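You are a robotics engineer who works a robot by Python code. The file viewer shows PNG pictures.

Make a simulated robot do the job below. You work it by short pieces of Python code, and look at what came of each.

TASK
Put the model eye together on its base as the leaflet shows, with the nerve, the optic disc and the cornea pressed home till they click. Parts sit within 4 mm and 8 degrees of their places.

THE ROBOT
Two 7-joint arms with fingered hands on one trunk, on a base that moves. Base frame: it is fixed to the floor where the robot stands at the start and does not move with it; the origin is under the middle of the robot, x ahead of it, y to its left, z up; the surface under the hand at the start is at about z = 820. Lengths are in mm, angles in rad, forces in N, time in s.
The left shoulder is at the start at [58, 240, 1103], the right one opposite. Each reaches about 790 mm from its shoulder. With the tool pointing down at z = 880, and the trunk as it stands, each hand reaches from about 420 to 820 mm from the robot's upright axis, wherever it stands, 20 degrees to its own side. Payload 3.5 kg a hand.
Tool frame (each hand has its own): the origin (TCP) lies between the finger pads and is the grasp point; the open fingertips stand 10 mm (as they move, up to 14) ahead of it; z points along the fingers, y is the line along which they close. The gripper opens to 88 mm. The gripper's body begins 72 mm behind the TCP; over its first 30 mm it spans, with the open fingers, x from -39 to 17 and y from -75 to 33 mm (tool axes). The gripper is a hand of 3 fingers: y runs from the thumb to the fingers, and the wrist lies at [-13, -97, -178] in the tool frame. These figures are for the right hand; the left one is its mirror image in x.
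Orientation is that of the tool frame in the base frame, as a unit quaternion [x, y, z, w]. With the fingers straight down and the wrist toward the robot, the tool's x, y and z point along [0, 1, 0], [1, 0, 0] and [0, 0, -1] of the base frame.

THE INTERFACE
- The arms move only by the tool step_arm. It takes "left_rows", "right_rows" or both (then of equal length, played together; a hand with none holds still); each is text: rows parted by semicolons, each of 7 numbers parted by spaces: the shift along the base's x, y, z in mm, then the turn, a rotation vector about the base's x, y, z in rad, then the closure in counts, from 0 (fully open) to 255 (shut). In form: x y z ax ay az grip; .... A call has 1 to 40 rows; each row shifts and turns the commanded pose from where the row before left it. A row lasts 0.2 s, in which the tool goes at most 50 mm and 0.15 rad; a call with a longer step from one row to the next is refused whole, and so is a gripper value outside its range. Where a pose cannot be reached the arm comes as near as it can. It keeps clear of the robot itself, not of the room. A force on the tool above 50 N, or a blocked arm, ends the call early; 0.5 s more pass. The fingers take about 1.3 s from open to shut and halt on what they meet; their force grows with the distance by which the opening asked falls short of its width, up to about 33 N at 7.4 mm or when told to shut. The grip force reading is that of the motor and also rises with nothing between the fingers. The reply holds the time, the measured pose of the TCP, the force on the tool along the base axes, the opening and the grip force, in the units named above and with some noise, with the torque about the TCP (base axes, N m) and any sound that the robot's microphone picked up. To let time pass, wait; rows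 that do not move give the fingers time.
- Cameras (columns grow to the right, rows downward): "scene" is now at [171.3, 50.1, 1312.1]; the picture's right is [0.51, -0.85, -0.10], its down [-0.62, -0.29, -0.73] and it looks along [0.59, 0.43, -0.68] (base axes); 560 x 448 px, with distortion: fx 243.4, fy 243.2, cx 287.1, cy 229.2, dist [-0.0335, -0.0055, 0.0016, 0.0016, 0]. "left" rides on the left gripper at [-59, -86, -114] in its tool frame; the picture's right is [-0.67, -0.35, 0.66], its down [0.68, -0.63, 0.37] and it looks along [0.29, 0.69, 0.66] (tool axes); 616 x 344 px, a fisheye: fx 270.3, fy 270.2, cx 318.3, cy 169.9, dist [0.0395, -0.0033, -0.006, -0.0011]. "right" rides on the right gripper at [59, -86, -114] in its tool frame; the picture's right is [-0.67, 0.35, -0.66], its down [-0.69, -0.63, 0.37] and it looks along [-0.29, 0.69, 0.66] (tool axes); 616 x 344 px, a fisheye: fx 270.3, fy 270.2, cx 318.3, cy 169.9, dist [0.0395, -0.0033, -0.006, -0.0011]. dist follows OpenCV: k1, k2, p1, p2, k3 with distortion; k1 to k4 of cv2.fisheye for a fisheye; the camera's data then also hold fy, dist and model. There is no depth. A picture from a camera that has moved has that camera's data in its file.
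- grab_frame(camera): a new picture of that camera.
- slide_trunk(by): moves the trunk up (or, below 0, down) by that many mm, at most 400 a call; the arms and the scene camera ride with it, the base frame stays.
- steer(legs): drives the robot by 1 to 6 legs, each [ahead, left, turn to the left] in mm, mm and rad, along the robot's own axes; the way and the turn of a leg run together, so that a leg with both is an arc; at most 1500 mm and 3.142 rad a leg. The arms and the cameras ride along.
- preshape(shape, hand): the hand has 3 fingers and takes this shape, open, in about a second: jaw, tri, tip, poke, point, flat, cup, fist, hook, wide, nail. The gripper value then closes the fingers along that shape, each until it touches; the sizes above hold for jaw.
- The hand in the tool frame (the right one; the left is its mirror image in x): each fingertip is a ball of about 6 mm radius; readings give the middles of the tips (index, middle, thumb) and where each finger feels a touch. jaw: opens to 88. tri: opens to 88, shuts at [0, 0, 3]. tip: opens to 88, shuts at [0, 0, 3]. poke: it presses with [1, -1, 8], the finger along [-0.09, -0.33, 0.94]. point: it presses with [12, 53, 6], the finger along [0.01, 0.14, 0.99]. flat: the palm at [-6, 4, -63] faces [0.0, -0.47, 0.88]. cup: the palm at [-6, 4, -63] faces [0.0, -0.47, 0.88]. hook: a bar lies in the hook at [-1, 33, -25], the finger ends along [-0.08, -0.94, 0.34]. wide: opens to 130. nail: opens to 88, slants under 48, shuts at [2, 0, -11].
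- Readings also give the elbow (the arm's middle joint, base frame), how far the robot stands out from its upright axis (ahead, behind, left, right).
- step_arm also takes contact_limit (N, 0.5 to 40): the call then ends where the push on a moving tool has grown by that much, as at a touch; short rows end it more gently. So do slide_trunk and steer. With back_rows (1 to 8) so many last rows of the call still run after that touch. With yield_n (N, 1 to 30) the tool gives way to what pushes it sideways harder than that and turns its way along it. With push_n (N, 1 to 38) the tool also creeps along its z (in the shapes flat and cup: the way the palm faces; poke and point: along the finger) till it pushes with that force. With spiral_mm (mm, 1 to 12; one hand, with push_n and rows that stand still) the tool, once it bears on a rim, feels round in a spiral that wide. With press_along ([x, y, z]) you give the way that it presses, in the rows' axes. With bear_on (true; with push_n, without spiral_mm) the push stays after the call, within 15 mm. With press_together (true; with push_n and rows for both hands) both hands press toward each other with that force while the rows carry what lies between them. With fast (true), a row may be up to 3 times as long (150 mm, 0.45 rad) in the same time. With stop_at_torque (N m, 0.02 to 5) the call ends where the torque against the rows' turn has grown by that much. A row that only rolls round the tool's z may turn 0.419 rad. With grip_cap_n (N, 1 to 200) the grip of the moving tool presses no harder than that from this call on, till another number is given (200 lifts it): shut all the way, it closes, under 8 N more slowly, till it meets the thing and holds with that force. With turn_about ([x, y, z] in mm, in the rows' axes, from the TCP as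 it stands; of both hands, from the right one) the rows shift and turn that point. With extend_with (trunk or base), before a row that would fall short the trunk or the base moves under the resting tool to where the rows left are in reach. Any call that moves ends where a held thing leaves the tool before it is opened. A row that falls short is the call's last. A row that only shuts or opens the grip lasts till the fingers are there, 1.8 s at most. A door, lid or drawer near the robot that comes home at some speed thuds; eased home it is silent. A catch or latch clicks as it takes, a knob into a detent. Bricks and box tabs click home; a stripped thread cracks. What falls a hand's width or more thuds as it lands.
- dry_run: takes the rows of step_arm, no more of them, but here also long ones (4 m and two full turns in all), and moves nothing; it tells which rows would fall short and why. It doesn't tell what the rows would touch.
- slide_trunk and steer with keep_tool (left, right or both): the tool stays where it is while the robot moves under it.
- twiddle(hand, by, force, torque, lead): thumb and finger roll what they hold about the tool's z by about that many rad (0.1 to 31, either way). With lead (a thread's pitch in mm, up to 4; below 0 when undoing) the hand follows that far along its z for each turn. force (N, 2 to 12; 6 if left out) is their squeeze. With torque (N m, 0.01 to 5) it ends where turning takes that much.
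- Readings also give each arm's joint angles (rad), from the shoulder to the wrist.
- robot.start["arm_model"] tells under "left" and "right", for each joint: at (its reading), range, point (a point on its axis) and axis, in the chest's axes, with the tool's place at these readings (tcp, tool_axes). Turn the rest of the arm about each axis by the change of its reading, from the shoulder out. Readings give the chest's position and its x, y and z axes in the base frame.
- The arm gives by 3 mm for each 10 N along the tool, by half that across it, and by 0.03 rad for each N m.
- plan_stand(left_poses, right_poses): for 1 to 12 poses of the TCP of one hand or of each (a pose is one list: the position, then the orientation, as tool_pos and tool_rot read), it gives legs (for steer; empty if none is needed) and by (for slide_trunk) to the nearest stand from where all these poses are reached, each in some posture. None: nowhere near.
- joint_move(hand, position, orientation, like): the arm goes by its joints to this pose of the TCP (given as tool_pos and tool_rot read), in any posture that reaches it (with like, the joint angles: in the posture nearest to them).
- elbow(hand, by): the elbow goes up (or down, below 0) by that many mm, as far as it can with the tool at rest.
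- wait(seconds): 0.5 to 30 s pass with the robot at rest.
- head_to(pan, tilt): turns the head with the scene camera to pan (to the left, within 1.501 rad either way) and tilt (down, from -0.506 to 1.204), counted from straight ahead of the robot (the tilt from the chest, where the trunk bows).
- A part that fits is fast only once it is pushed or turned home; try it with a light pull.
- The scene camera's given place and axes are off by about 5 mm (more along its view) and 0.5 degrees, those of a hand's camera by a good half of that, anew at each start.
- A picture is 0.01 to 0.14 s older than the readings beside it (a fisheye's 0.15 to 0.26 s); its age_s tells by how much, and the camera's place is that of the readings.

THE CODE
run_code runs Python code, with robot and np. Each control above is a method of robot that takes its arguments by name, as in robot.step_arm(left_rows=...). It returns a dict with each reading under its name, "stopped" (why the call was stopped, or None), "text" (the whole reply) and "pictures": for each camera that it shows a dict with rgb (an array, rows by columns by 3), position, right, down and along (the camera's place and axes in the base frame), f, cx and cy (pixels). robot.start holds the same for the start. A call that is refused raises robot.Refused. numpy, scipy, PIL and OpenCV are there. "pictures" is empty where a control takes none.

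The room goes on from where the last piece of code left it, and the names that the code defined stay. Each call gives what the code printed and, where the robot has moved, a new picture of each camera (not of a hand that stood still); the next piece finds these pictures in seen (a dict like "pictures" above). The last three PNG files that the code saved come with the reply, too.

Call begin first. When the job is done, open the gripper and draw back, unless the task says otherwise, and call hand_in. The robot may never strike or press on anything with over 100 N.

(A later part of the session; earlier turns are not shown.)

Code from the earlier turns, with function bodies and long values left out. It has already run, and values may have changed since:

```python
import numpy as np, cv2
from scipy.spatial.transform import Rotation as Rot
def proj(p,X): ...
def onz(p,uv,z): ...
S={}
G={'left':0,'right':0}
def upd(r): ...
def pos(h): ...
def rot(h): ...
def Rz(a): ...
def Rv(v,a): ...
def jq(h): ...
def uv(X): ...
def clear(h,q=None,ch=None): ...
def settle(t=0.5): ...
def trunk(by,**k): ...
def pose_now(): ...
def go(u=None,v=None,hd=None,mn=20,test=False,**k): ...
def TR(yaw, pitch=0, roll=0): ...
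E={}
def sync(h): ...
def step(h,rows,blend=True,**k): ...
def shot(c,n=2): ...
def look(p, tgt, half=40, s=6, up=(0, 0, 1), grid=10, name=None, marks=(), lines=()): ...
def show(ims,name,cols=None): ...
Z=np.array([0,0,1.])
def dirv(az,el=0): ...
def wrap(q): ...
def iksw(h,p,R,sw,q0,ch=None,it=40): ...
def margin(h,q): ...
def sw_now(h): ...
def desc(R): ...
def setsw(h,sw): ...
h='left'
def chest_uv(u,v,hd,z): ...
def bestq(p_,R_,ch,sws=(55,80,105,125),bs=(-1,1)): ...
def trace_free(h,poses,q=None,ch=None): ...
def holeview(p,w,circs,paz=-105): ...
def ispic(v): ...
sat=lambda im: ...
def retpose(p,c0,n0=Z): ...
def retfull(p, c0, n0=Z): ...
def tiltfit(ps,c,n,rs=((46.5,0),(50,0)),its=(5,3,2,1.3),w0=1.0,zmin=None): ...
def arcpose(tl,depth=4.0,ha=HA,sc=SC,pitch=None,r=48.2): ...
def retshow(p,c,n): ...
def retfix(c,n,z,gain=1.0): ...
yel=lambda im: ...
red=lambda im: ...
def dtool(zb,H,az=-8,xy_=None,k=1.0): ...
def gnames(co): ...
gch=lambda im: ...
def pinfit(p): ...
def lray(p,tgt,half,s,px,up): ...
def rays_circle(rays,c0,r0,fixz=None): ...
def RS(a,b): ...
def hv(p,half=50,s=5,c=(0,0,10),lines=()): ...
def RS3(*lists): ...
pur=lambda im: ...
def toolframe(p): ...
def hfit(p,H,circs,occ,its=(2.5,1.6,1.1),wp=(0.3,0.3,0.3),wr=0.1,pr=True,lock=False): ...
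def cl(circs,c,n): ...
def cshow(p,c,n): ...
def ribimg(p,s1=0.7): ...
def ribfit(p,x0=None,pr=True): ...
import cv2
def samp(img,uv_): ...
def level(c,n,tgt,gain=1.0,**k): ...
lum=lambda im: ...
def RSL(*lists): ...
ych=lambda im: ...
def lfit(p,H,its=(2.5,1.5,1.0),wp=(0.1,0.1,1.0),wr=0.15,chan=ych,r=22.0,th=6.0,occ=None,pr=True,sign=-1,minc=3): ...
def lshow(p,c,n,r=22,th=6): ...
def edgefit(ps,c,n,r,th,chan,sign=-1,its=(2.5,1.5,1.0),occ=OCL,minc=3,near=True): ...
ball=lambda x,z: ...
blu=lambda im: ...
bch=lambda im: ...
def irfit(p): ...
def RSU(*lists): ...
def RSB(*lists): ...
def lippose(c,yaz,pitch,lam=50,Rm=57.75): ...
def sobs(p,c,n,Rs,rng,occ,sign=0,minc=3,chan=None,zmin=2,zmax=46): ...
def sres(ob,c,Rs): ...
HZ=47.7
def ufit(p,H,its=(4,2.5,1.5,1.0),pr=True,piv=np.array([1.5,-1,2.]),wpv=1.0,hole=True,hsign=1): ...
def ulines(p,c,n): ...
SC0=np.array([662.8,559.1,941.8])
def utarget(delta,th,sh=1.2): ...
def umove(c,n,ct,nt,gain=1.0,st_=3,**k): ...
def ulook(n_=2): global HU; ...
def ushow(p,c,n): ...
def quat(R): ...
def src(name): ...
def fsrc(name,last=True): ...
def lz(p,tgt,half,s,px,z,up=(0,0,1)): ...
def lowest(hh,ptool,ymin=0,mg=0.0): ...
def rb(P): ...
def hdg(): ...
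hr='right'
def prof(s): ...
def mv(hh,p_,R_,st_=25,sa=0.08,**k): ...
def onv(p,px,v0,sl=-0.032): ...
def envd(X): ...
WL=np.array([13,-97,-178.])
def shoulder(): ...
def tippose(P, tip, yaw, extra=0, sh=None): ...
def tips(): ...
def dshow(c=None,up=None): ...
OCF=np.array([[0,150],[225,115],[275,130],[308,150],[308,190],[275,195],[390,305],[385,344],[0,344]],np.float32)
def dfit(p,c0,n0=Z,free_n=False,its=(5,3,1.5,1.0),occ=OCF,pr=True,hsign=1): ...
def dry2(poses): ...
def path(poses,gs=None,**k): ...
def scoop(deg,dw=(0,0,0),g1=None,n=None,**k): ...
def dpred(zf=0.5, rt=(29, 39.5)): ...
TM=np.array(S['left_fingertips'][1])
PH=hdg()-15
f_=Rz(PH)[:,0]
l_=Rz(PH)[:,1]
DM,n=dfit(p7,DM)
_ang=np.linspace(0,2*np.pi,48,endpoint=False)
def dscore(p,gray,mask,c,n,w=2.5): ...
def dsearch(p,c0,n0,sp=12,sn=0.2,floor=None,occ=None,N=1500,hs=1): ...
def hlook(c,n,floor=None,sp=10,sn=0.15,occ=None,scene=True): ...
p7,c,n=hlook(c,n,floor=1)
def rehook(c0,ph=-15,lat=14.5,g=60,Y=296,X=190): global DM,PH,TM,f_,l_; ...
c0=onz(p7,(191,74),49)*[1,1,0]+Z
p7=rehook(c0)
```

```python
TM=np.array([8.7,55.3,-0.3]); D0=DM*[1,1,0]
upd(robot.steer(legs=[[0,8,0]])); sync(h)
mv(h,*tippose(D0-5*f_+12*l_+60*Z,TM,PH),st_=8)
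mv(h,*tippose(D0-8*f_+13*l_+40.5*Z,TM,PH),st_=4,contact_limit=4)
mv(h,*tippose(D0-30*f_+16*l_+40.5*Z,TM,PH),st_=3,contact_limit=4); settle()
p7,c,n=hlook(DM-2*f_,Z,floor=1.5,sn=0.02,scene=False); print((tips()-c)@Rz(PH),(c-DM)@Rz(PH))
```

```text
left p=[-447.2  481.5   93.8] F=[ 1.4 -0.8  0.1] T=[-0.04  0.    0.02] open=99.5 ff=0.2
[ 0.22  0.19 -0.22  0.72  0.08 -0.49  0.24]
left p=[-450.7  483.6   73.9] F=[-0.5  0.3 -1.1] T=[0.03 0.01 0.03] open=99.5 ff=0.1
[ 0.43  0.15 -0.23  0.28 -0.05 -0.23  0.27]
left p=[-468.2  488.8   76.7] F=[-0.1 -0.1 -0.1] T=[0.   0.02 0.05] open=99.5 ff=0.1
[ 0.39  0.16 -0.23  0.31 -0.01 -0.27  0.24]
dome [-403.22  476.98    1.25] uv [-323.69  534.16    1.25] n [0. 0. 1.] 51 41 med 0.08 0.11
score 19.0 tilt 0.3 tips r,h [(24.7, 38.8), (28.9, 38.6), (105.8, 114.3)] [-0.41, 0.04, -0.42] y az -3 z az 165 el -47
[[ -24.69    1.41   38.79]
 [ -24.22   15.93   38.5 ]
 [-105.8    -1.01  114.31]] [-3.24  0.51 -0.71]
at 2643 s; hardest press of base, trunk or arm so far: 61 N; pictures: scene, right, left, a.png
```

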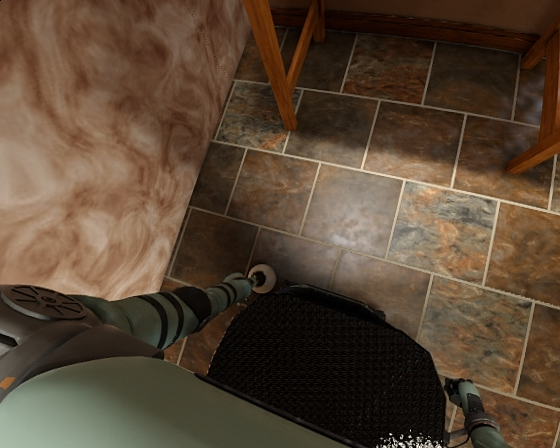

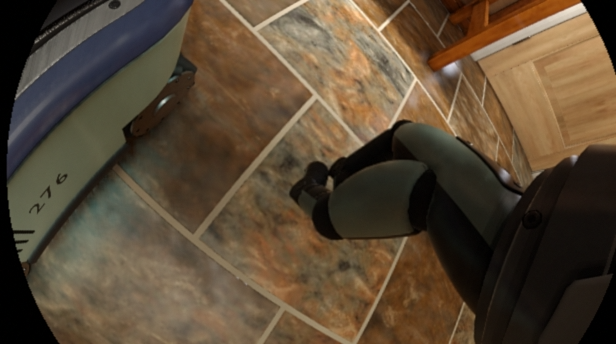

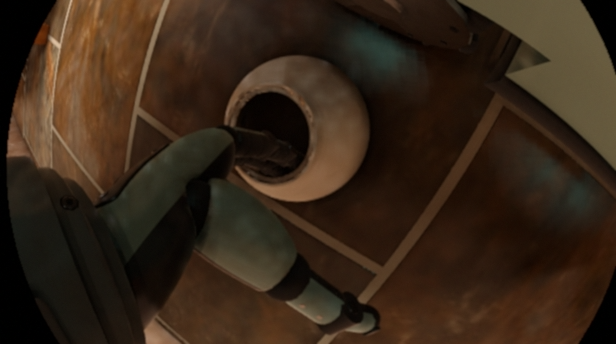

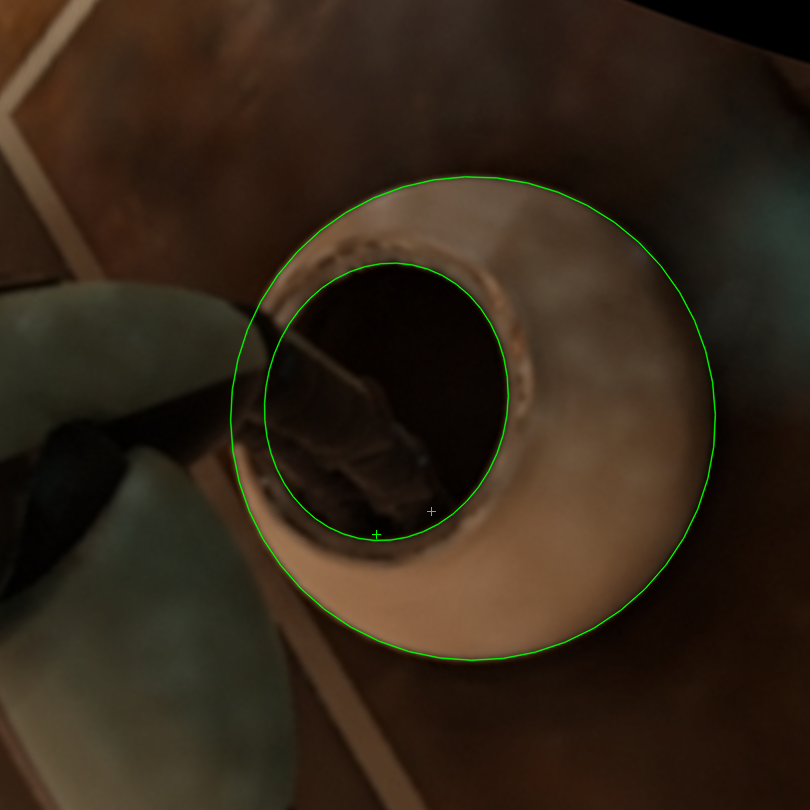

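```python
from scipy.optimize import brentq
def hooktraj(es,dr,rad,Dw=None):
    a,B=E[h]; sh=shoulder(); T=a+B@TM; Dw0=np.linalg.norm(a+B@WL-sh); ax=B[:,0]*[1,1,0]; ax/=np.linalg.norm(ax); P=[]; out=[]
    for i,(e,d_) in enumerate(zip(es,dr)):
        R_=Rot.from_rotvec(ax*np.radians(e)).as_matrix()@B; T1=T+d_; Dw=Dw0-min(1.0,0.5*(i+1))
        dz=brentq(lambda z:np.linalg.norm(T1+z*Z+R_@(WL-TM)-sh)-Dw,-50,400); P.append((T1+dz*Z-R_@TM,R_)); out.append((round(e),round(dz,1)))
    print(out); return P
rad=(tips()[1]-c)*[1,1,0]; rad/=np.linalg.norm(rad)
es=np.arange(2,37,2.0); dr=[rad*min(e,16)*1.3-f_*(e*1.3+max(0,e-12)*2.0) for e in es]
P=hooktraj(es,dr,rad); path(P); print(tips()); c,n=dpred(rt=(27,40)); print(np.degrees(np.arccos(n[2]))); p7,c,n=hlook(c,n,floor=1)
```

```text
[(2, 0.9), (4, 2.1), (6, 3.2), (8, 4.5), (10, 6.1), (12, 8.1), (14, 10.3), (16, 12.7), (18, 15.3), (20, 18.2), (22, 21.3), (24, 24.7), (26, 28.4), (28, 32.3), (30, 36.4), (32, 40.8), (34, 45.4), (36, 50.2)]
left p=[-550.2  512.7  144.8] F=[-0.3  0.2 -1. ] T=[-0.03 -0.01 -0.01] open=99.5 ff=0.0
[ 0.43  0.16 -0.11  0.32  0.23 -1.05  0.24]
[[-538.46  510.05   90.9 ]
 [-536.25  524.4    90.37]
 [-560.05  510.67  199.62]]
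45.58101382738256
dome [-548.14  522.33   43.75] uv [-459.73  601.61   43.75] n [ 0.61 -0.33  0.72] 49 29 med 0.09 0.32
score 18.8 tilt 44.2 tips r,h [(23.3, 43.9), (26.7, 40.2), (113.1, 108.6)] [-0.27, -0.02, -0.22] y az 12 z az 167 el -11
at 2648 s; hardest press of base, trunk or arm so far: 61 N; pictures: scene, left, a.png
```

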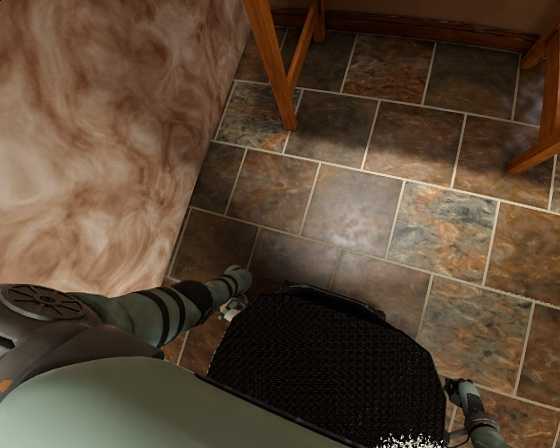

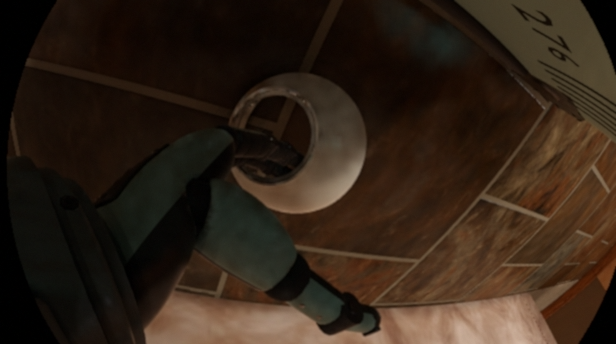

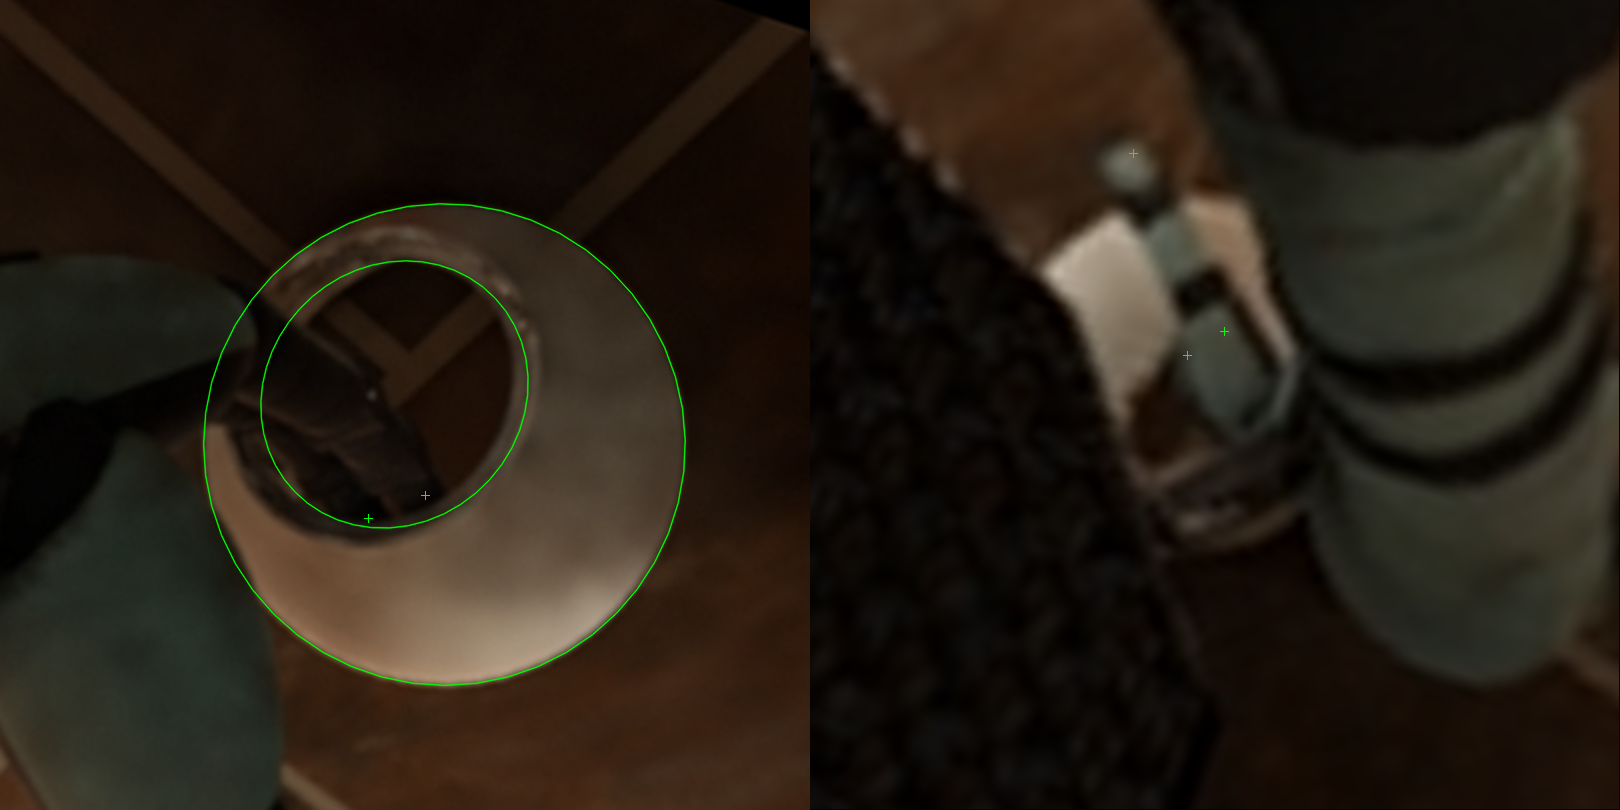

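```python
c_h=rot(h).T@(c-pos(h)); scoop(22,dw=[0,0,0.5],n=11); print(tips()); c,n=dpred(rt=(27,40)); print(np.degrees(np.arccos(n[2]))); p7,c,n=hlook(c,n,sn=0.2)
```

```text
left p=[-587.1  521.7  214.1] F=[ 0.2 -0.7 -0.9] T=[ 0.04  0.01 -0.01] open=100.6 ff=0.2
[ 0.4   0.15 -0.02  0.37  0.28 -1.55  0.39]
[[-595.8   523.1   158.53]
 [-593.84  537.74  159.41]
 [-576.18  515.29  268.38]]
59.99999999999999
dome [-609.91  538.01  112.41] uv [-518.29  626.76  112.41] n [ 0.57 -0.56  0.61] 80 28 med 0.09 0.47
score 24.0 tilt 52.4 tips r,h [(24.2, 44.6), (32.0, 38.1), (99.6, 126.8)] [0.4, 0.05, -0.87] y az 143 z az 167 el 11
at 2654 s; hardest press of base, trunk or arm so far: 61 N; pictures: scene, left, a.png
```

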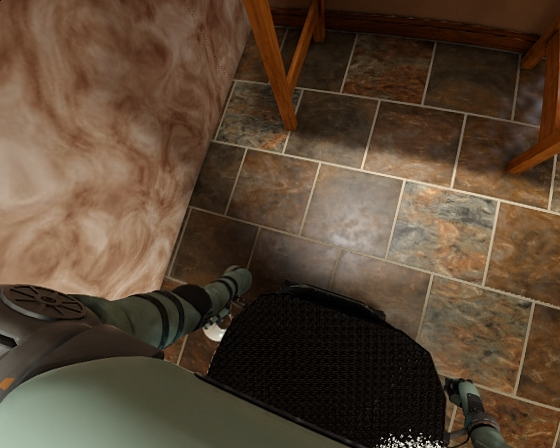

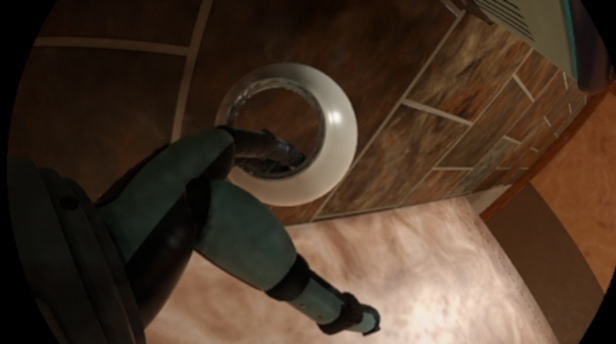

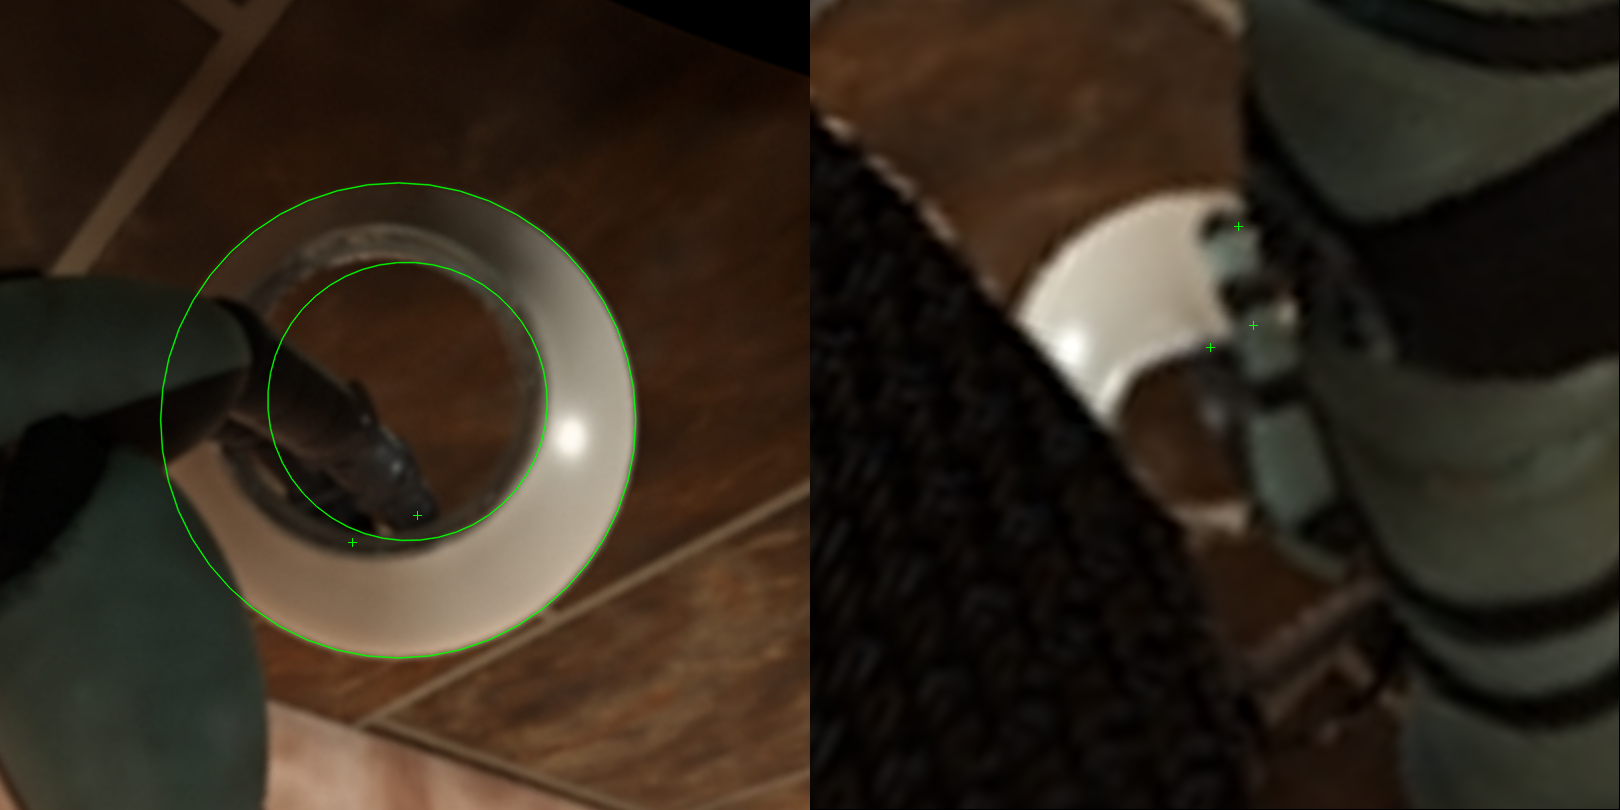

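```python
t0=tips()[1]; scoop(28,dw=[0,0,3],n=12); print(tips()); p7,c,n=hlook(c+tips()[1]-t0,n,sn=0.25)
```

```text
left p=[-593.9  522.5  313.4] F=[-0.1 -0.7 -1.4] T=[ 0.01 -0.03  0.02] open=98.8 ff=0.0
[ 0.38  0.1   0.19  0.43  0.35 -2.26  0.68]
[[-626.61  529.71  270.11]
 [-624.49  544.23  269.97]
 [-559.58  510.53  355.65]]
dome [-626.87  541.95  230.  ] uv [-534.42  633.3   230.  ] n [ 0.53 -0.68  0.5 ] 48 41 med 0.40 0.24
score 16.3 tilt 59.8 tips r,h [(29.9, 28.0), (34.8, 19.8), (82.6, 120.2)] [0.41, -0.55, -1.14] y az 159 z az 167 el 39
at 2658 s; hardest press of base, trunk or arm so far: 61 N; pictures: scene, left, a.png
```

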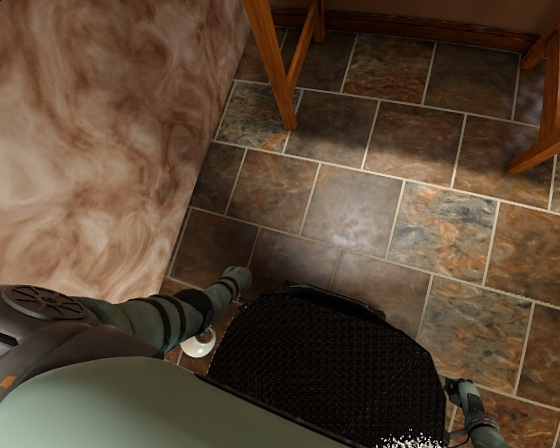

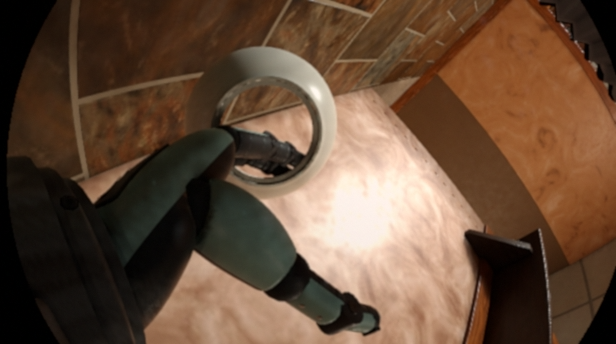

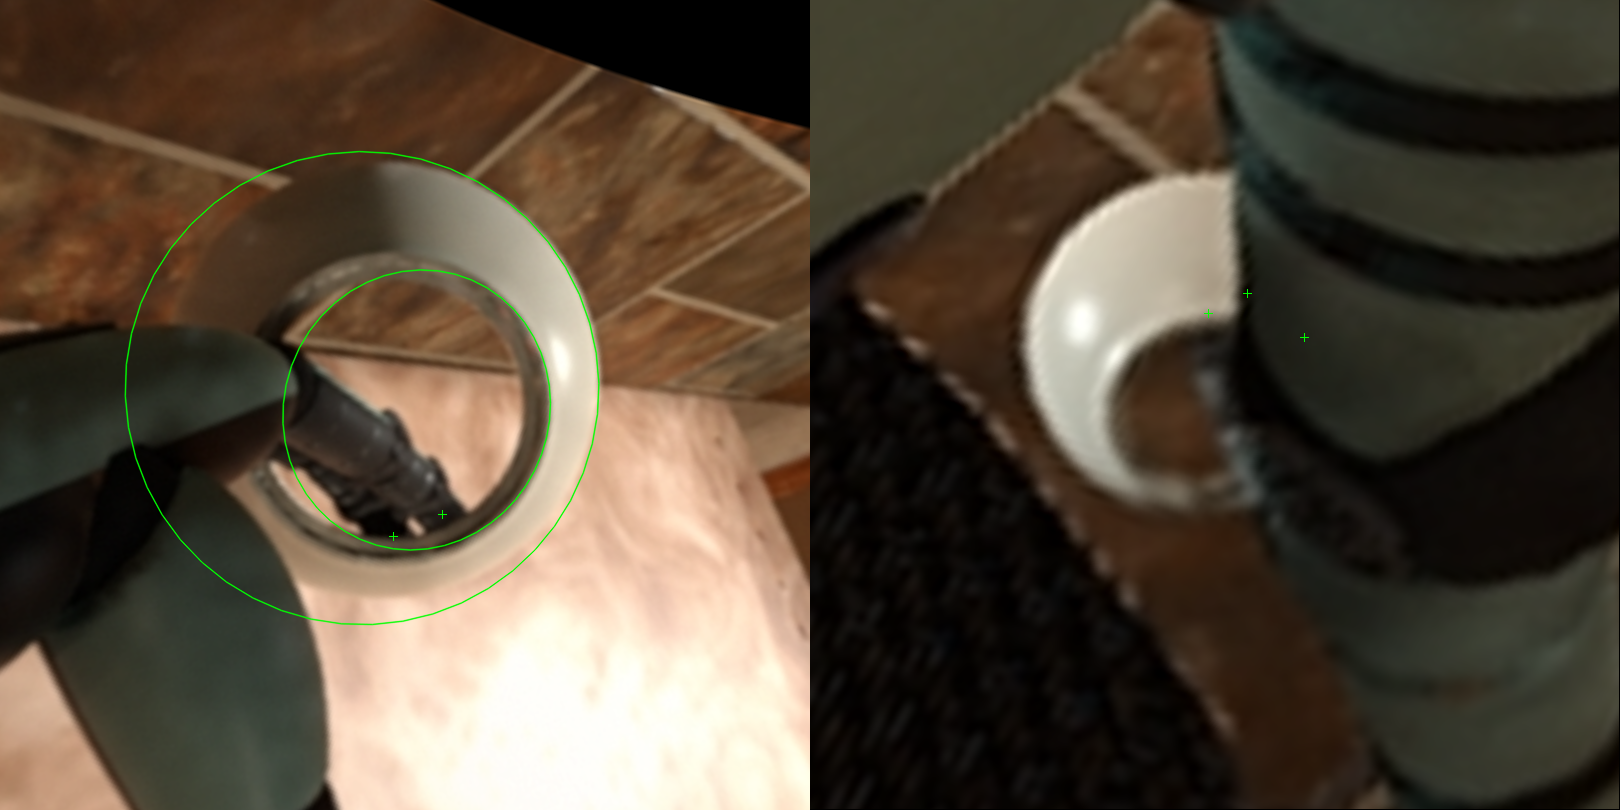

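```python
def hk(P,zaz,pitch,tip=None,roll=0):
    # fingers' hook opens toward azimuth zaz; tool point tip at P
    tip=TM if tip is None else tip; R_=Rv(dirv(zaz),roll)@TR(zaz+180,pitch) if roll else TR(zaz+180,pitch); return np.array(P,float)-R_@tip,R_
print(fsrc('dirv')); print(desc(hk([0,0,0],75,-100)[1]))
ch=chest_uv(0,200,-30,1126)
for zaz in (-30,0,30,60,90,120,150):
    for b in (-1,1):
        out=[]
        for pit,z in ((-105,1000),(-100,925),(-75,895),(-55,862)):
            p_,R_=hk([490,440,z],zaz,pit); r=bestq(p_,R_,ch,sws=(40,60,80,100,120),bs=(b,)); 
            out.append((r[0],r[1],clear(h,r[2],ch)['table']) if len(r)>1 else None)
        print(zaz,b,out)
```

```text
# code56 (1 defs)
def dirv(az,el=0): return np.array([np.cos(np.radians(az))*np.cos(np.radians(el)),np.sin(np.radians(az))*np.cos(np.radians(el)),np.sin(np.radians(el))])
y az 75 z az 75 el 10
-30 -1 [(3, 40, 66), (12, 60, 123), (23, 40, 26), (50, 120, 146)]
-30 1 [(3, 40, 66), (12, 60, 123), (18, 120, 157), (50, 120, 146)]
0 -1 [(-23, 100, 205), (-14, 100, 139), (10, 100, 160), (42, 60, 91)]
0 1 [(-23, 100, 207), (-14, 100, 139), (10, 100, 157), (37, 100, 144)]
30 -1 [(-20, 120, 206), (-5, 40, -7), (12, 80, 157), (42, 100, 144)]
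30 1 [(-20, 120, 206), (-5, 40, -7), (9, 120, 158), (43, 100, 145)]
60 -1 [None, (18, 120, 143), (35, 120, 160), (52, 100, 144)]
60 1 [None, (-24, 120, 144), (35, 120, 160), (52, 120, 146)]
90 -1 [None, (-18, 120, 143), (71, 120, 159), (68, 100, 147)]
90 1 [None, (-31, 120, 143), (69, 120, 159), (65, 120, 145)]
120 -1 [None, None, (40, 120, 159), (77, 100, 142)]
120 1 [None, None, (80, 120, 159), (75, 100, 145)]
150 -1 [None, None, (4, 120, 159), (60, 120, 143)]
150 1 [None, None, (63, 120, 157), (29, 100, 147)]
at 2658 s; hardest press of base, trunk or arm so far: 61 N; pictures: none, as the robot has not moved
```

```python
def allq(p_,R_,ch,sws=(10,30,50,70,90,110,130),nseed=4,skip=()):
    rs=np.random.RandomState(0); out=[]
    for sw in sws:
        for s_ in ((1.5,-1.4,0.8),(1.8,-1.4,-2),(-1.5,1.4,1),(-1.8,1.4,-1),(0,1.4,0),(0,-1.4,0))[:6]:
            q,e=iksw('left',p_,R_,sw,[0.3+sw/100,0.3+sw/100,-0.8,1.6,*s_],ch); q[4:]=wrap(q[4:])
            if e>0.01 or q[3]<0 or any(np.abs(q-o[2]).max()<0.1 for o in out): continue
            c_=min({k:x for k,x in clear('left',q,ch).items() if k not in skip}.items(),key=lambda x:x[1]); mg=margin('left',q).min()
            out.append((int(min(c_[1],mg*130,80)),sw,q.round(2),round(float(mg),2),c_))
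    return sorted(out,key=lambda o:-o[0])
import time; t0=time.time()
for cz in (1200,1370):
  ch=chest_uv(30,200,-30,cz)
  for zaz in (-20,20,60,100,140):
    for pit,z in ((-92,930),):
        p_,R_=hk([470,440,z],zaz,pit); o=allq(p_,R_,ch)
        print(cz,zaz,pit,[next((x for x in o if np.sign(x[2][5])==b),None) for b in (-1,1)])
print(time.time()-t0)
```

```text
1200 -20 -92 [(4, 110, array([-0.83,  1.5 ,  0.23,  2.48,  0.16, -0.77, -1.43]), 0.04, ('ledge', 71)), (1, 50, array([-0.46,  0.56,  0.4 ,  2.5 , -2.84,  1.21, -0.16]), 0.01, ('ledge', 27))]
1200 20 -92 [(-5, 10, array([-0.14,  0.13,  0.05,  2.56,  0.17, -1.87, -2.  ]), -0.05, ('table', 91)), (-5, 10, array([-0.14,  0.13,  0.05,  2.56,  2.12,  1.87, -0.05]), -0.05, ('table', 91))]
1200 60 -92 [(35, 130, array([ 1.78,  1.07, -2.21,  2.24,  1.88, -2.16,  0.62]), 0.27, ('leaf', 64)), (12, 130, array([ 1.78,  1.07, -2.21,  2.24, -2.76,  2.16,  2.26]), 0.1, ('leaf', 64))]
1200 100 -92 [(53, 130, array([ 1.73,  1.01, -2.11,  1.76,  2.45, -2.22,  0.74]), 0.41, ('leaf', 60)), (59, 130, array([ 1.73,  1.01, -2.11,  1.76, -2.27,  2.22,  2.3 ]), 0.46, ('leaf', 60))]
1200 140 -92 [(-13, 130, array([ 1.59,  1.03, -2.03,  1.31,  2.97, -2.41,  0.99]), -0.1, ('eye', 119)), (59, 130, array([ 1.59,  1.03, -2.03,  1.31, -2.01,  2.41,  2.3 ]), 0.46, ('eye', 120))]
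1370 -20 -92 [(71, 90, array([-0.34,  1.04, -0.45,  1.97, -0.19, -0.57, -1.65]), 0.55, ('ledge', 80)), (67, 130, array([ 0.33,  1.4 , -1.41,  1.99,  2.19,  0.94,  1.94]), 0.52, ('ledge', 140))]
1370 20 -92 [(69, 30, array([-0.27,  0.4 , -0.27,  1.98, -0.18, -1.36, -1.55]), 0.53, ('ledge', 90)), (69, 30, array([-0.27,  0.39, -0.27,  1.98,  2.19,  1.36,  0.82]), 0.53, ('ledge', 90))]
1370 60 -92 [(64, 10, array([ 0.06,  0.12, -0.19,  1.65, -0.13, -2.08, -0.92]), 0.52, ('leaf', 64)), (64, 10, array([ 0.06,  0.12, -0.19,  1.65,  1.6 ,  2.08,  0.81]), 0.52, ('leaf', 64))]
1370 100 -92 [(60, 110, array([ 1.03,  0.67, -1.68,  1.12,  2.04, -2.28,  0.58]), 0.58, ('leaf', 60)), (60, 130, array([ 1.21,  0.62, -2.04,  1.11, -2.29,  1.98,  2.28]), 0.53, ('leaf', 60))]
1370 140 -92 [None, None]
11.055272817611694
at 2658 s; hardest press of base, trunk or arm so far: 61 N; pictures: none, as the robot has not moved
```

```python
def smooth(p1,R1,v=16,w=0.06,about=None):
    a,B=E[h]; pt=np.zeros(3) if about is None else about; A=a+B@pt; A1=np.array(p1,float)+R1@pt; wv=Rot.from_matrix(R1@B.T).as_rotvec()
    n=int(np.ceil(max(np.linalg.norm(np.array(p1)-a)/v,np.linalg.norm(A1-A)/v,np.linalg.norm(wv)/w)))+3; n=min(max(n,4),40)
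    sp=np.minimum(1,np.minimum(np.arange(1,n+1),np.arange(n,0,-1))/4.0); s=np.cumsum(sp)/sp.sum(); P=[]
    for t in s: R_=Rot.from_rotvec(wv*t).as_matrix()@B; P.append((A+(A1-A)*t-R_@pt,R_))
    return P
def wpose(W,zaz,pit): R_=TR(zaz+180,pit); return np.array(W,float)-R_@WL,R_
def qlook():
    p=shot('left',1); settle(); print(S['left_mean force'],desc(rot(h)),'tip',uv(tips()[1]),min(clear(h).items(),key=lambda x:x[1])); return p
W0=pos(h)+rot(h)@WL; print(Rz(hdg()).T@(W0-rb([0,0,0])))
P=smooth(*wpose(rb([190,330,300]),110,-103),about=WL); print(trace_free(h,P[::3])); path(P); p7=qlook()
```

```text
[190.93 294.29 277.99]
(array([ 0.29,  0.37, -0.49,  0.68, -0.05, -1.58,  0.15]), (0.38, 4), ('corb', 173), np.float64(0.0015506405742192724))
left p=[-481.7  696.8  247. ] F=[ 1.   0.4 -0.8] T=[-0.02  0.   -0.01] open=99.4 ff=0.2
[ 0.27  0.39 -0.5   0.73 -0.07 -1.57  0.14]
[0.23, -0.04, -0.46] y az 111 z az 110 el 13 tip [-360.03  777.54  191.78] ('corb', 168)
at 2664 s; hardest press of base, trunk or arm so far: 61 N; pictures: scene, left
```

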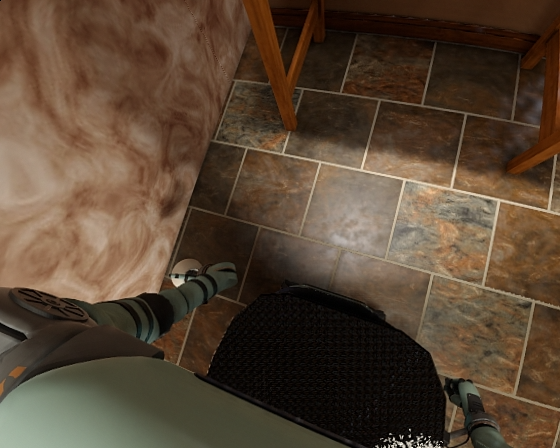

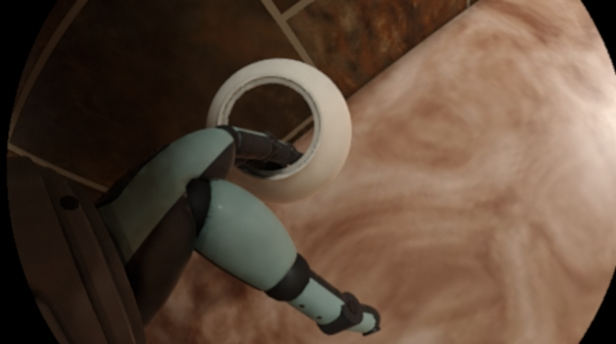

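```python
P=smooth(*wpose(rb([215,345,305]),25,-100),about=WL,w=0.07,v=20); print(trace_free(h,P[::3])); path(P)
f=-dirv(25); nn=Z*np.cos(1.05)+f*np.sin(1.05); e=-f*np.cos(1.05)+Z*np.sin(1.05)
p7,c,n=hlook(tips()[1]-33*e-36*nn,nn,sp=10,sn=0.25)
```

```text
(array([ 0.52,  0.58, -1.29,  0.71, -0.88, -1.23,  0.11]), (0.66, 4), ('corb', 170), np.float64(0.0017994726864212524))
left p=[-210.2  629.1  240.4] F=[-0.4 -1.  -1. ] T=[ 0.02 -0.03 -0.01] open=98.4 ff=0.1
[ 0.52  0.59 -1.29  0.73 -0.87 -1.24  0.1 ]
dome [-188.69  637.47  140.53] uv [-86.7  659.13 140.53] n [-0.9  -0.14  0.42] 50 32 med 0.10 0.32
score 17.2 tilt 65.0 tips r,h [(34.4, 33.2), (37.1, 28.2), (126.1, 95.6)] [-0.05, 0.08, -1.01] y az 27 z az 25 el 10
at 2675 s; hardest press of base, trunk or arm so far: 61 N; pictures: scene, left, a.png
```

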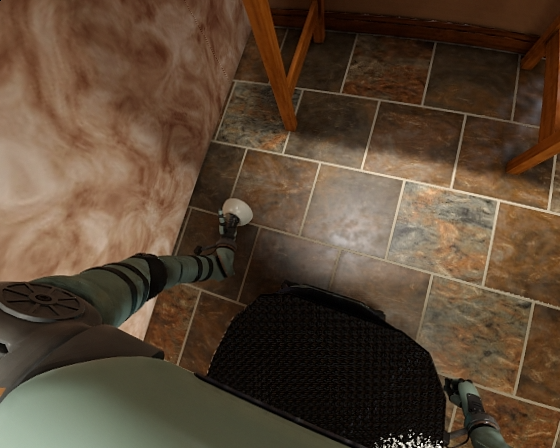

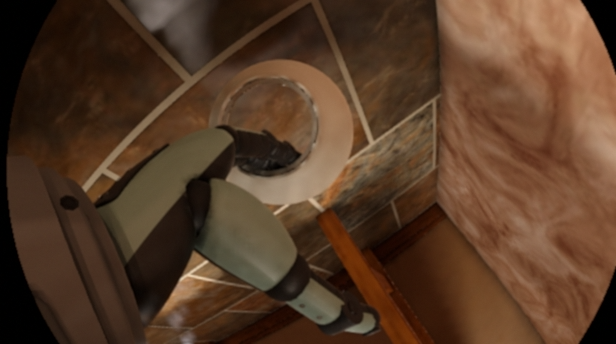

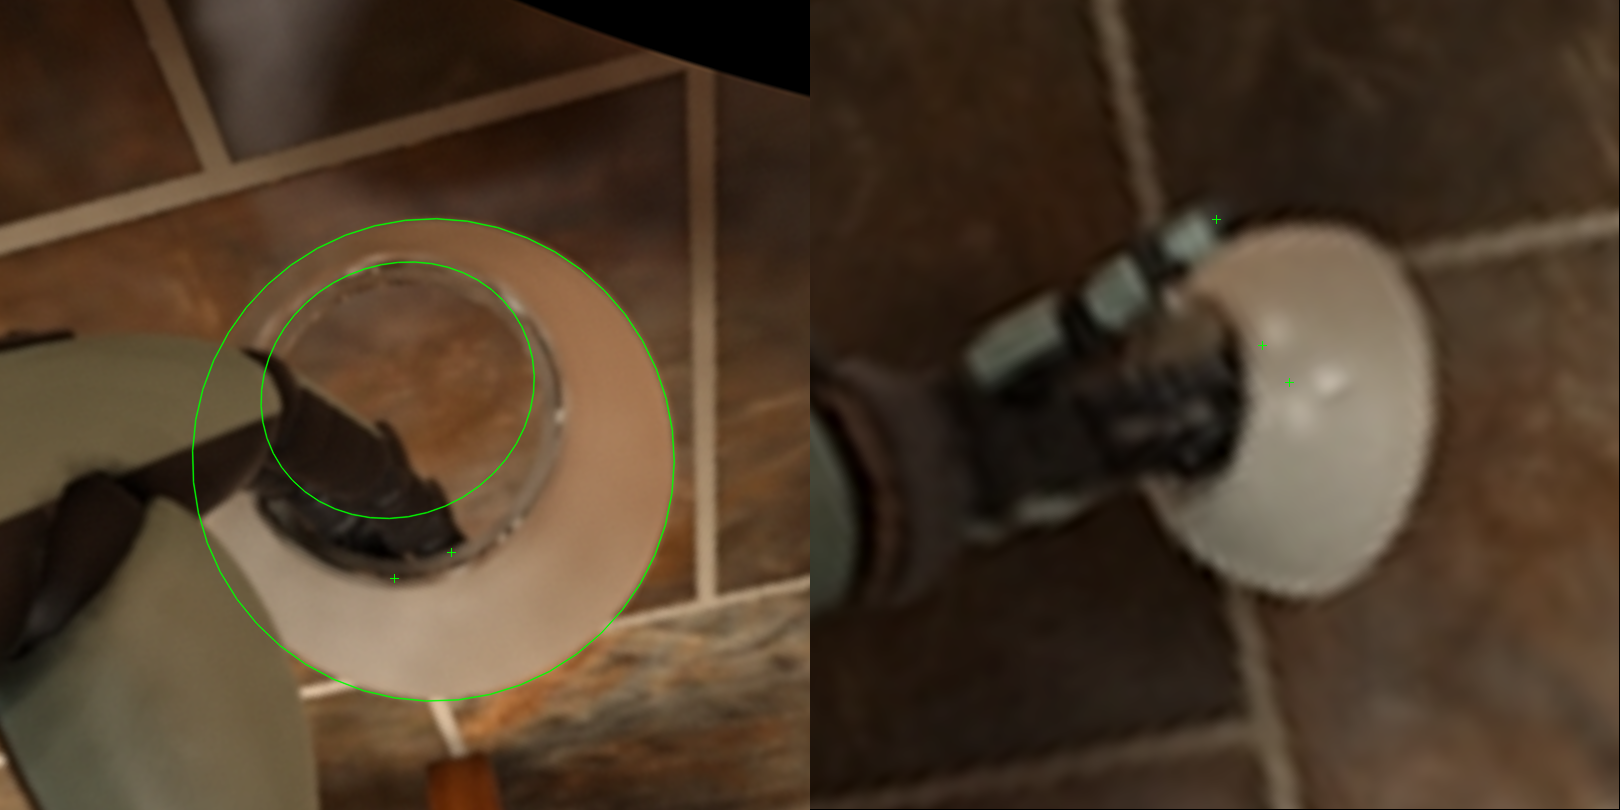

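```python
P=smooth(*wpose(rb([330,340,480]),15,-100),about=WL,v=20); print(trace_free(h,P[::3])); path(P); qlook()
print('sw',sw_now(h),uv(S['left_elbow']))
trunk(200); sync(h); qlook(); print(jq(h),uv(S['left_elbow']),pos(hr))
```

```text
(array([ 0.62,  1.15, -1.2 ,  1.7 , -0.54, -1.18, -0.51]), (0.72, 4), ('corb', 151), np.float64(0.00044587471269999225))
left p=[-81.4 608.1 415.5] F=[ 0.8 -1.  -1.1] T=[-0.02  0.01  0.02] open=98.3 ff=0.1
[ 0.65  1.18 -1.24  1.74 -0.5  -1.21 -0.51]
[-0.19, -0.34, -0.63] y az 15 z az 15 el 10 tip [ 25.1  605.08 359.52] ('corb', 159)
sw 122.24098669148964 [-263.54  731.7   712.7 ]
trunk None [-530.2, 167.9, 1119.7] [0.1727, 0.0204, 0.9848] [-200.0, 254.0]
[0.08, -0.13, -0.62] y az 15 z az 15 el 10 tip [ 25.01 603.62 558.86] ('ledge', 32)
[ 0.38  0.76 -0.96  1.19 -0.81 -0.71 -0.73] [-356.33  668.03  888.2 ] [-412.5 -170.4  459.7]
at 2684 s; hardest press of base, trunk or arm so far: 61 N; pictures: scene, right, left
```

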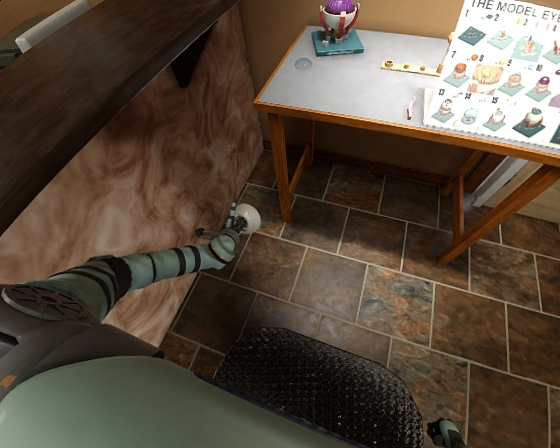

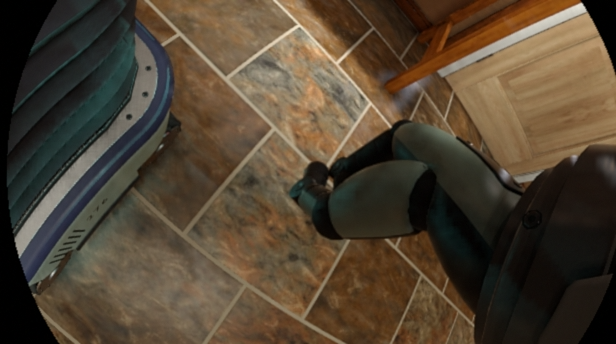

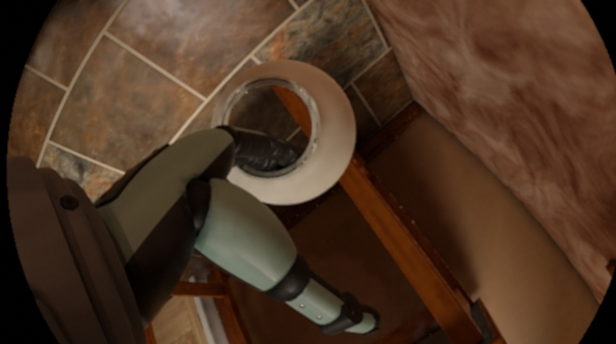

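```python
print(pose_now()); go(v=100); sync(h); print('sw',sw_now(h))
setsw(h,45); sync(h); qlook()
P=smooth(*wpose(rb([330,300,820]),12,-97),about=WL,v=20); print(trace_free(h,P[::3])); path(P); qlook(); print('sw',sw_now(h),uv(S['left_elbow']))
```

```text
[-519.5   251.93   -2.23]
way [-519.5   100.     -2.23] {'lledge': 32}
at [-528.16   95.56   -2.46]
sw 89.12834075040529
elbow -53 None sw 50 [ 0.17  0.47 -0.32  1.18 -1.05 -0.3  -1.29] ('corb', 207)
[0.12, 0.1, -0.49] y az 15 z az 15 el 10 tip [ 26.41 451.15 559.88] ('corb', 207)
(array([ 0.13,  0.78, -0.5 ,  1.83, -0.11, -0.84, -1.7 ]), (0.68, 4), ('ledge', 133), np.float64(0.0017243185553644132))
left p=[-62.  401.4 745.2] F=[-0.1 -0.9 -0.6] T=[ 0.03 -0.02  0.01] open=99.8 ff=0.1
[ 0.13  0.8  -0.52  1.87 -0.11 -0.88 -1.67]
[-0.11, 0.17, -0.64] y az 13 z az 12 el 7 tip [  8.84 396.82 689.22] ('ledge', 126)
sw 62.8684325522417 [-416.9   536.79  890.8 ]
at 2698 s; hardest press of base, trunk or arm so far: 61 N; pictures: scene, right, left
```

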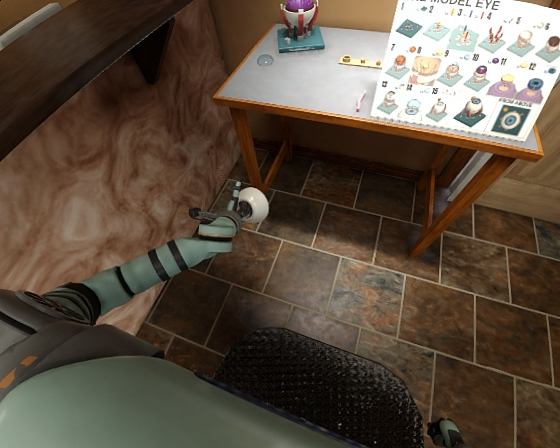

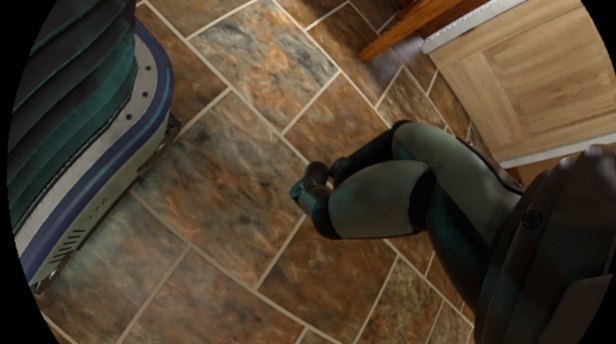

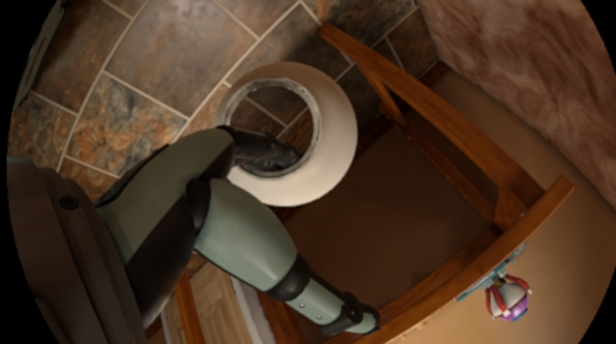

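```python
trunk(235); sync(h); qlook(); print(jq(h),uv(S['left_elbow']))
P=smooth(*wpose(rb([300,290,1110]),12,-97),about=WL,v=20); print(trace_free(h,P[::3])); path(P); qlook(); print('sw',sw_now(h),uv(S['left_elbow']))
```

```text
trunk None [-560.5, 12.0, 1359.4] [0.0018, 0.0004, 1.0] [-434.0, 20.0]
[-0.02, -0.25, -0.61] y az 11 z az 12 el 7 tip [  7.71 395.16 923.76] ('ledge', 101)
[ 0.24  0.83 -0.77  1.67 -0.1  -0.85 -1.5 ] [-405.19  538.48 1156.1 ]
(array([ 0.19,  0.94, -0.73,  1.93,  0.07, -1.04, -1.53]), (0.58, 4), ('ledge', 94), np.float64(0.00013262488000138776))
left p=[ -89.8  386.1 1036.7] F=[ 0.  -0.7 -0.5] T=[ 0.02 -0.01 -0.02] open=97.1 ff=0.2
[ 0.19  0.94 -0.73  1.94  0.06 -1.04 -1.52]
[0.21, -0.35, -0.76] y az 11 z az 12 el 7 tip [-20.52 386.06 980.27] ('ledge', 93)
sw 72.3185250987384 [-419.55  564.14 1178.  ]
at 2707 s; hardest press of base, trunk or arm so far: 61 N; pictures: scene, right, left
```

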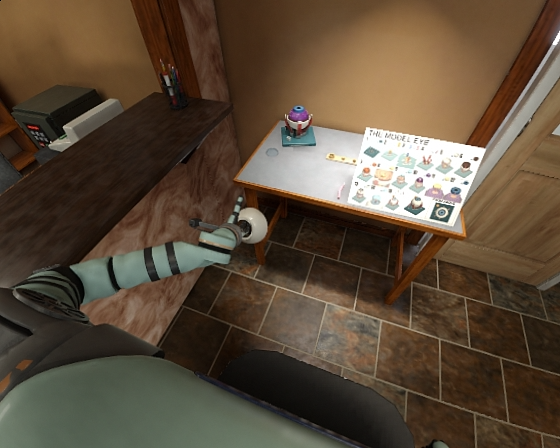

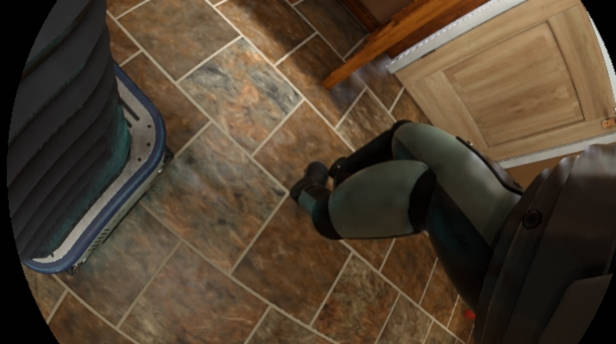

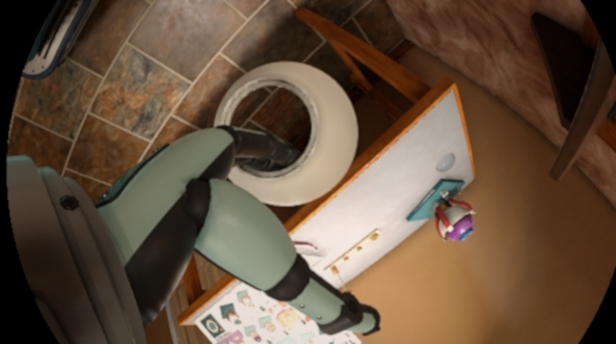

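```python
def lidseq(zaz,C=None):
    C=SC0 if C is None else C; d=dirv(zaz)
    return [hk(C+d*x+z*Z,zaz,pit) for x,z,pit in ((-60,165,-88),(-41,97,-86),(4,76,-70),(23,57,-55),(17,57,-33),(10,110,-33))]
def seqscore(seq,ch,sws=(30,60,85,105,125),skip=('eye','m0','m90','m180','m270')):
    res=[]
    for o in allq(*seq[0],ch,sws=sws,skip=skip):
        q=o[2].copy(); sc=o[0]; worst=(o[3],o[4]); ok=True
        for k,(p_,R_) in enumerate(seq[1:]):
            pa,Ra=seq[k]; wv=Rot.from_matrix(R_@Ra.T).as_rotvec()
            for t in (0.5,1):
                q,e=iksw(h,pa+(p_-pa)*t,Rot.from_rotvec(wv*t).as_matrix()@Ra,o[1],q,ch)
                if e>0.01 or q[3]<0.3: ok=False; break
                c_=min({k:x for k,x in clear(h,q,ch).items() if k not in skip}.items(),key=lambda x:x[1]); mg=margin(h,q).min(); s_=min(c_[1],mg*130,80)
                if s_<sc: sc=s_; worst=(round(float(mg),2),c_)
            if not ok: break
        res.append((int(sc) if ok else -100+k,o[1],o[2],q.round(2),worst))
    return sorted(res,key=lambda r:-r[0])[:2]
t0=time.time()
for zaz in (75,-15):
  for cz in (1130,1220,1310):
    print(zaz,cz,seqscore(lidseq(zaz),chest_uv(37,205,-30,cz)))
print(time.time()-t0)
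```

```text
75 1130 [(24, 125, array([ 2.37,  1.29, -2.26,  1.53, -2.54,  2.26,  1.27]), array([ 2.11,  1.43, -2.28,  0.73, -1.5 ,  1.96,  0.59]), (0.19, ('bwall', 125))), (6, 105, array([ 1.96,  1.39, -1.63,  1.54,  2.4 , -2.81,  0.11]), array([ 1.86,  1.48, -1.72,  0.74,  2.71, -2.13, -1.1 ]), (0.05, ('bwall', 177)))]
75 1220 [(41, 105, array([ 1.6 ,  1.25, -1.52,  1.45,  2.06, -2.53, -0.05]), array([ 1.46,  1.33, -1.48,  0.63,  2.54, -1.94, -1.23]), (0.32, ('bwall', 87))), (41, 125, array([ 1.95,  1.2 , -2.07,  1.45, -2.54,  2.12,  1.46]), array([ 1.65,  1.31, -1.97,  0.63, -1.46,  1.8 ,  0.67]), (0.32, ('bwall', 177)))]
75 1310 [(-97, 125, array([ 1.64,  1.07, -1.96,  1.32,  1.9 , -1.99, -0.23]), array([ 1.18,  0.8 ,  1.54,  0.19, -0.42, -1.79, -1.69]), (0.46, ('bwall', 100))), (-97, 105, array([ 1.36,  1.1 , -1.48,  1.32,  1.81, -2.3 , -0.15]), array([ 1.33,  0.86,  2.53,  0.25, -1.58, -1.58, -1.8 ]), (0.56, ('bwall', 177)))]
-15 1130 [(21, 105, array([ 1.44,  2.4 , -1.32,  1.97, -1.38,  0.76, -0.15]), array([ 1.85,  1.34, -1.68,  0.66, -2.06,  2.23, -1.  ]), (0.17, ('ledge', 126))), (14, 85, array([-1.01,  1.49,  1.42,  1.9 ,  1.94, -1.11, -2.63]), array([ 1.65,  1.33, -1.18,  0.66,  2.5 , -2.45, -2.38]), (0.39, ('ledge', 14)))]
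-15 1220 [(28, 85, array([-0.66,  1.47,  0.84,  1.92, -2.01,  0.98,  0.02]), array([ 1.41,  1.13, -1.09,  0.48, -2.41,  2.17, -1.01]), (0.32, ('bwall', 28))), (28, 85, array([-0.66,  1.47,  0.84,  1.92,  1.65, -0.98, -2.6 ]), array([ 1.41,  1.13, -1.09,  0.48,  2.25, -2.17, -2.64]), (0.23, ('bwall', 28)))]
-15 1310 [(-97, 85, array([-0.43,  1.38,  0.4 ,  1.87, -2.18,  0.82,  0.1 ]), array([ 1.6 ,  0.81, -3.41,  0.68,  0.17,  1.28, -0.92]), (0.62, ('bwall', 59))), (-97, 125, array([ 1.03,  2.02, -1.56,  1.93,  0.94, -0.19, -2.1 ]), array([ 1.17,  0.91, -0.65,  0.14,  1.61, -1.73, -2.94]), (-0.0, ('bwall', 59)))]
5.564118146896362
at 2707 s; hardest press of base, trunk or arm so far: 61 N; pictures: none, as the robot has not moved
```

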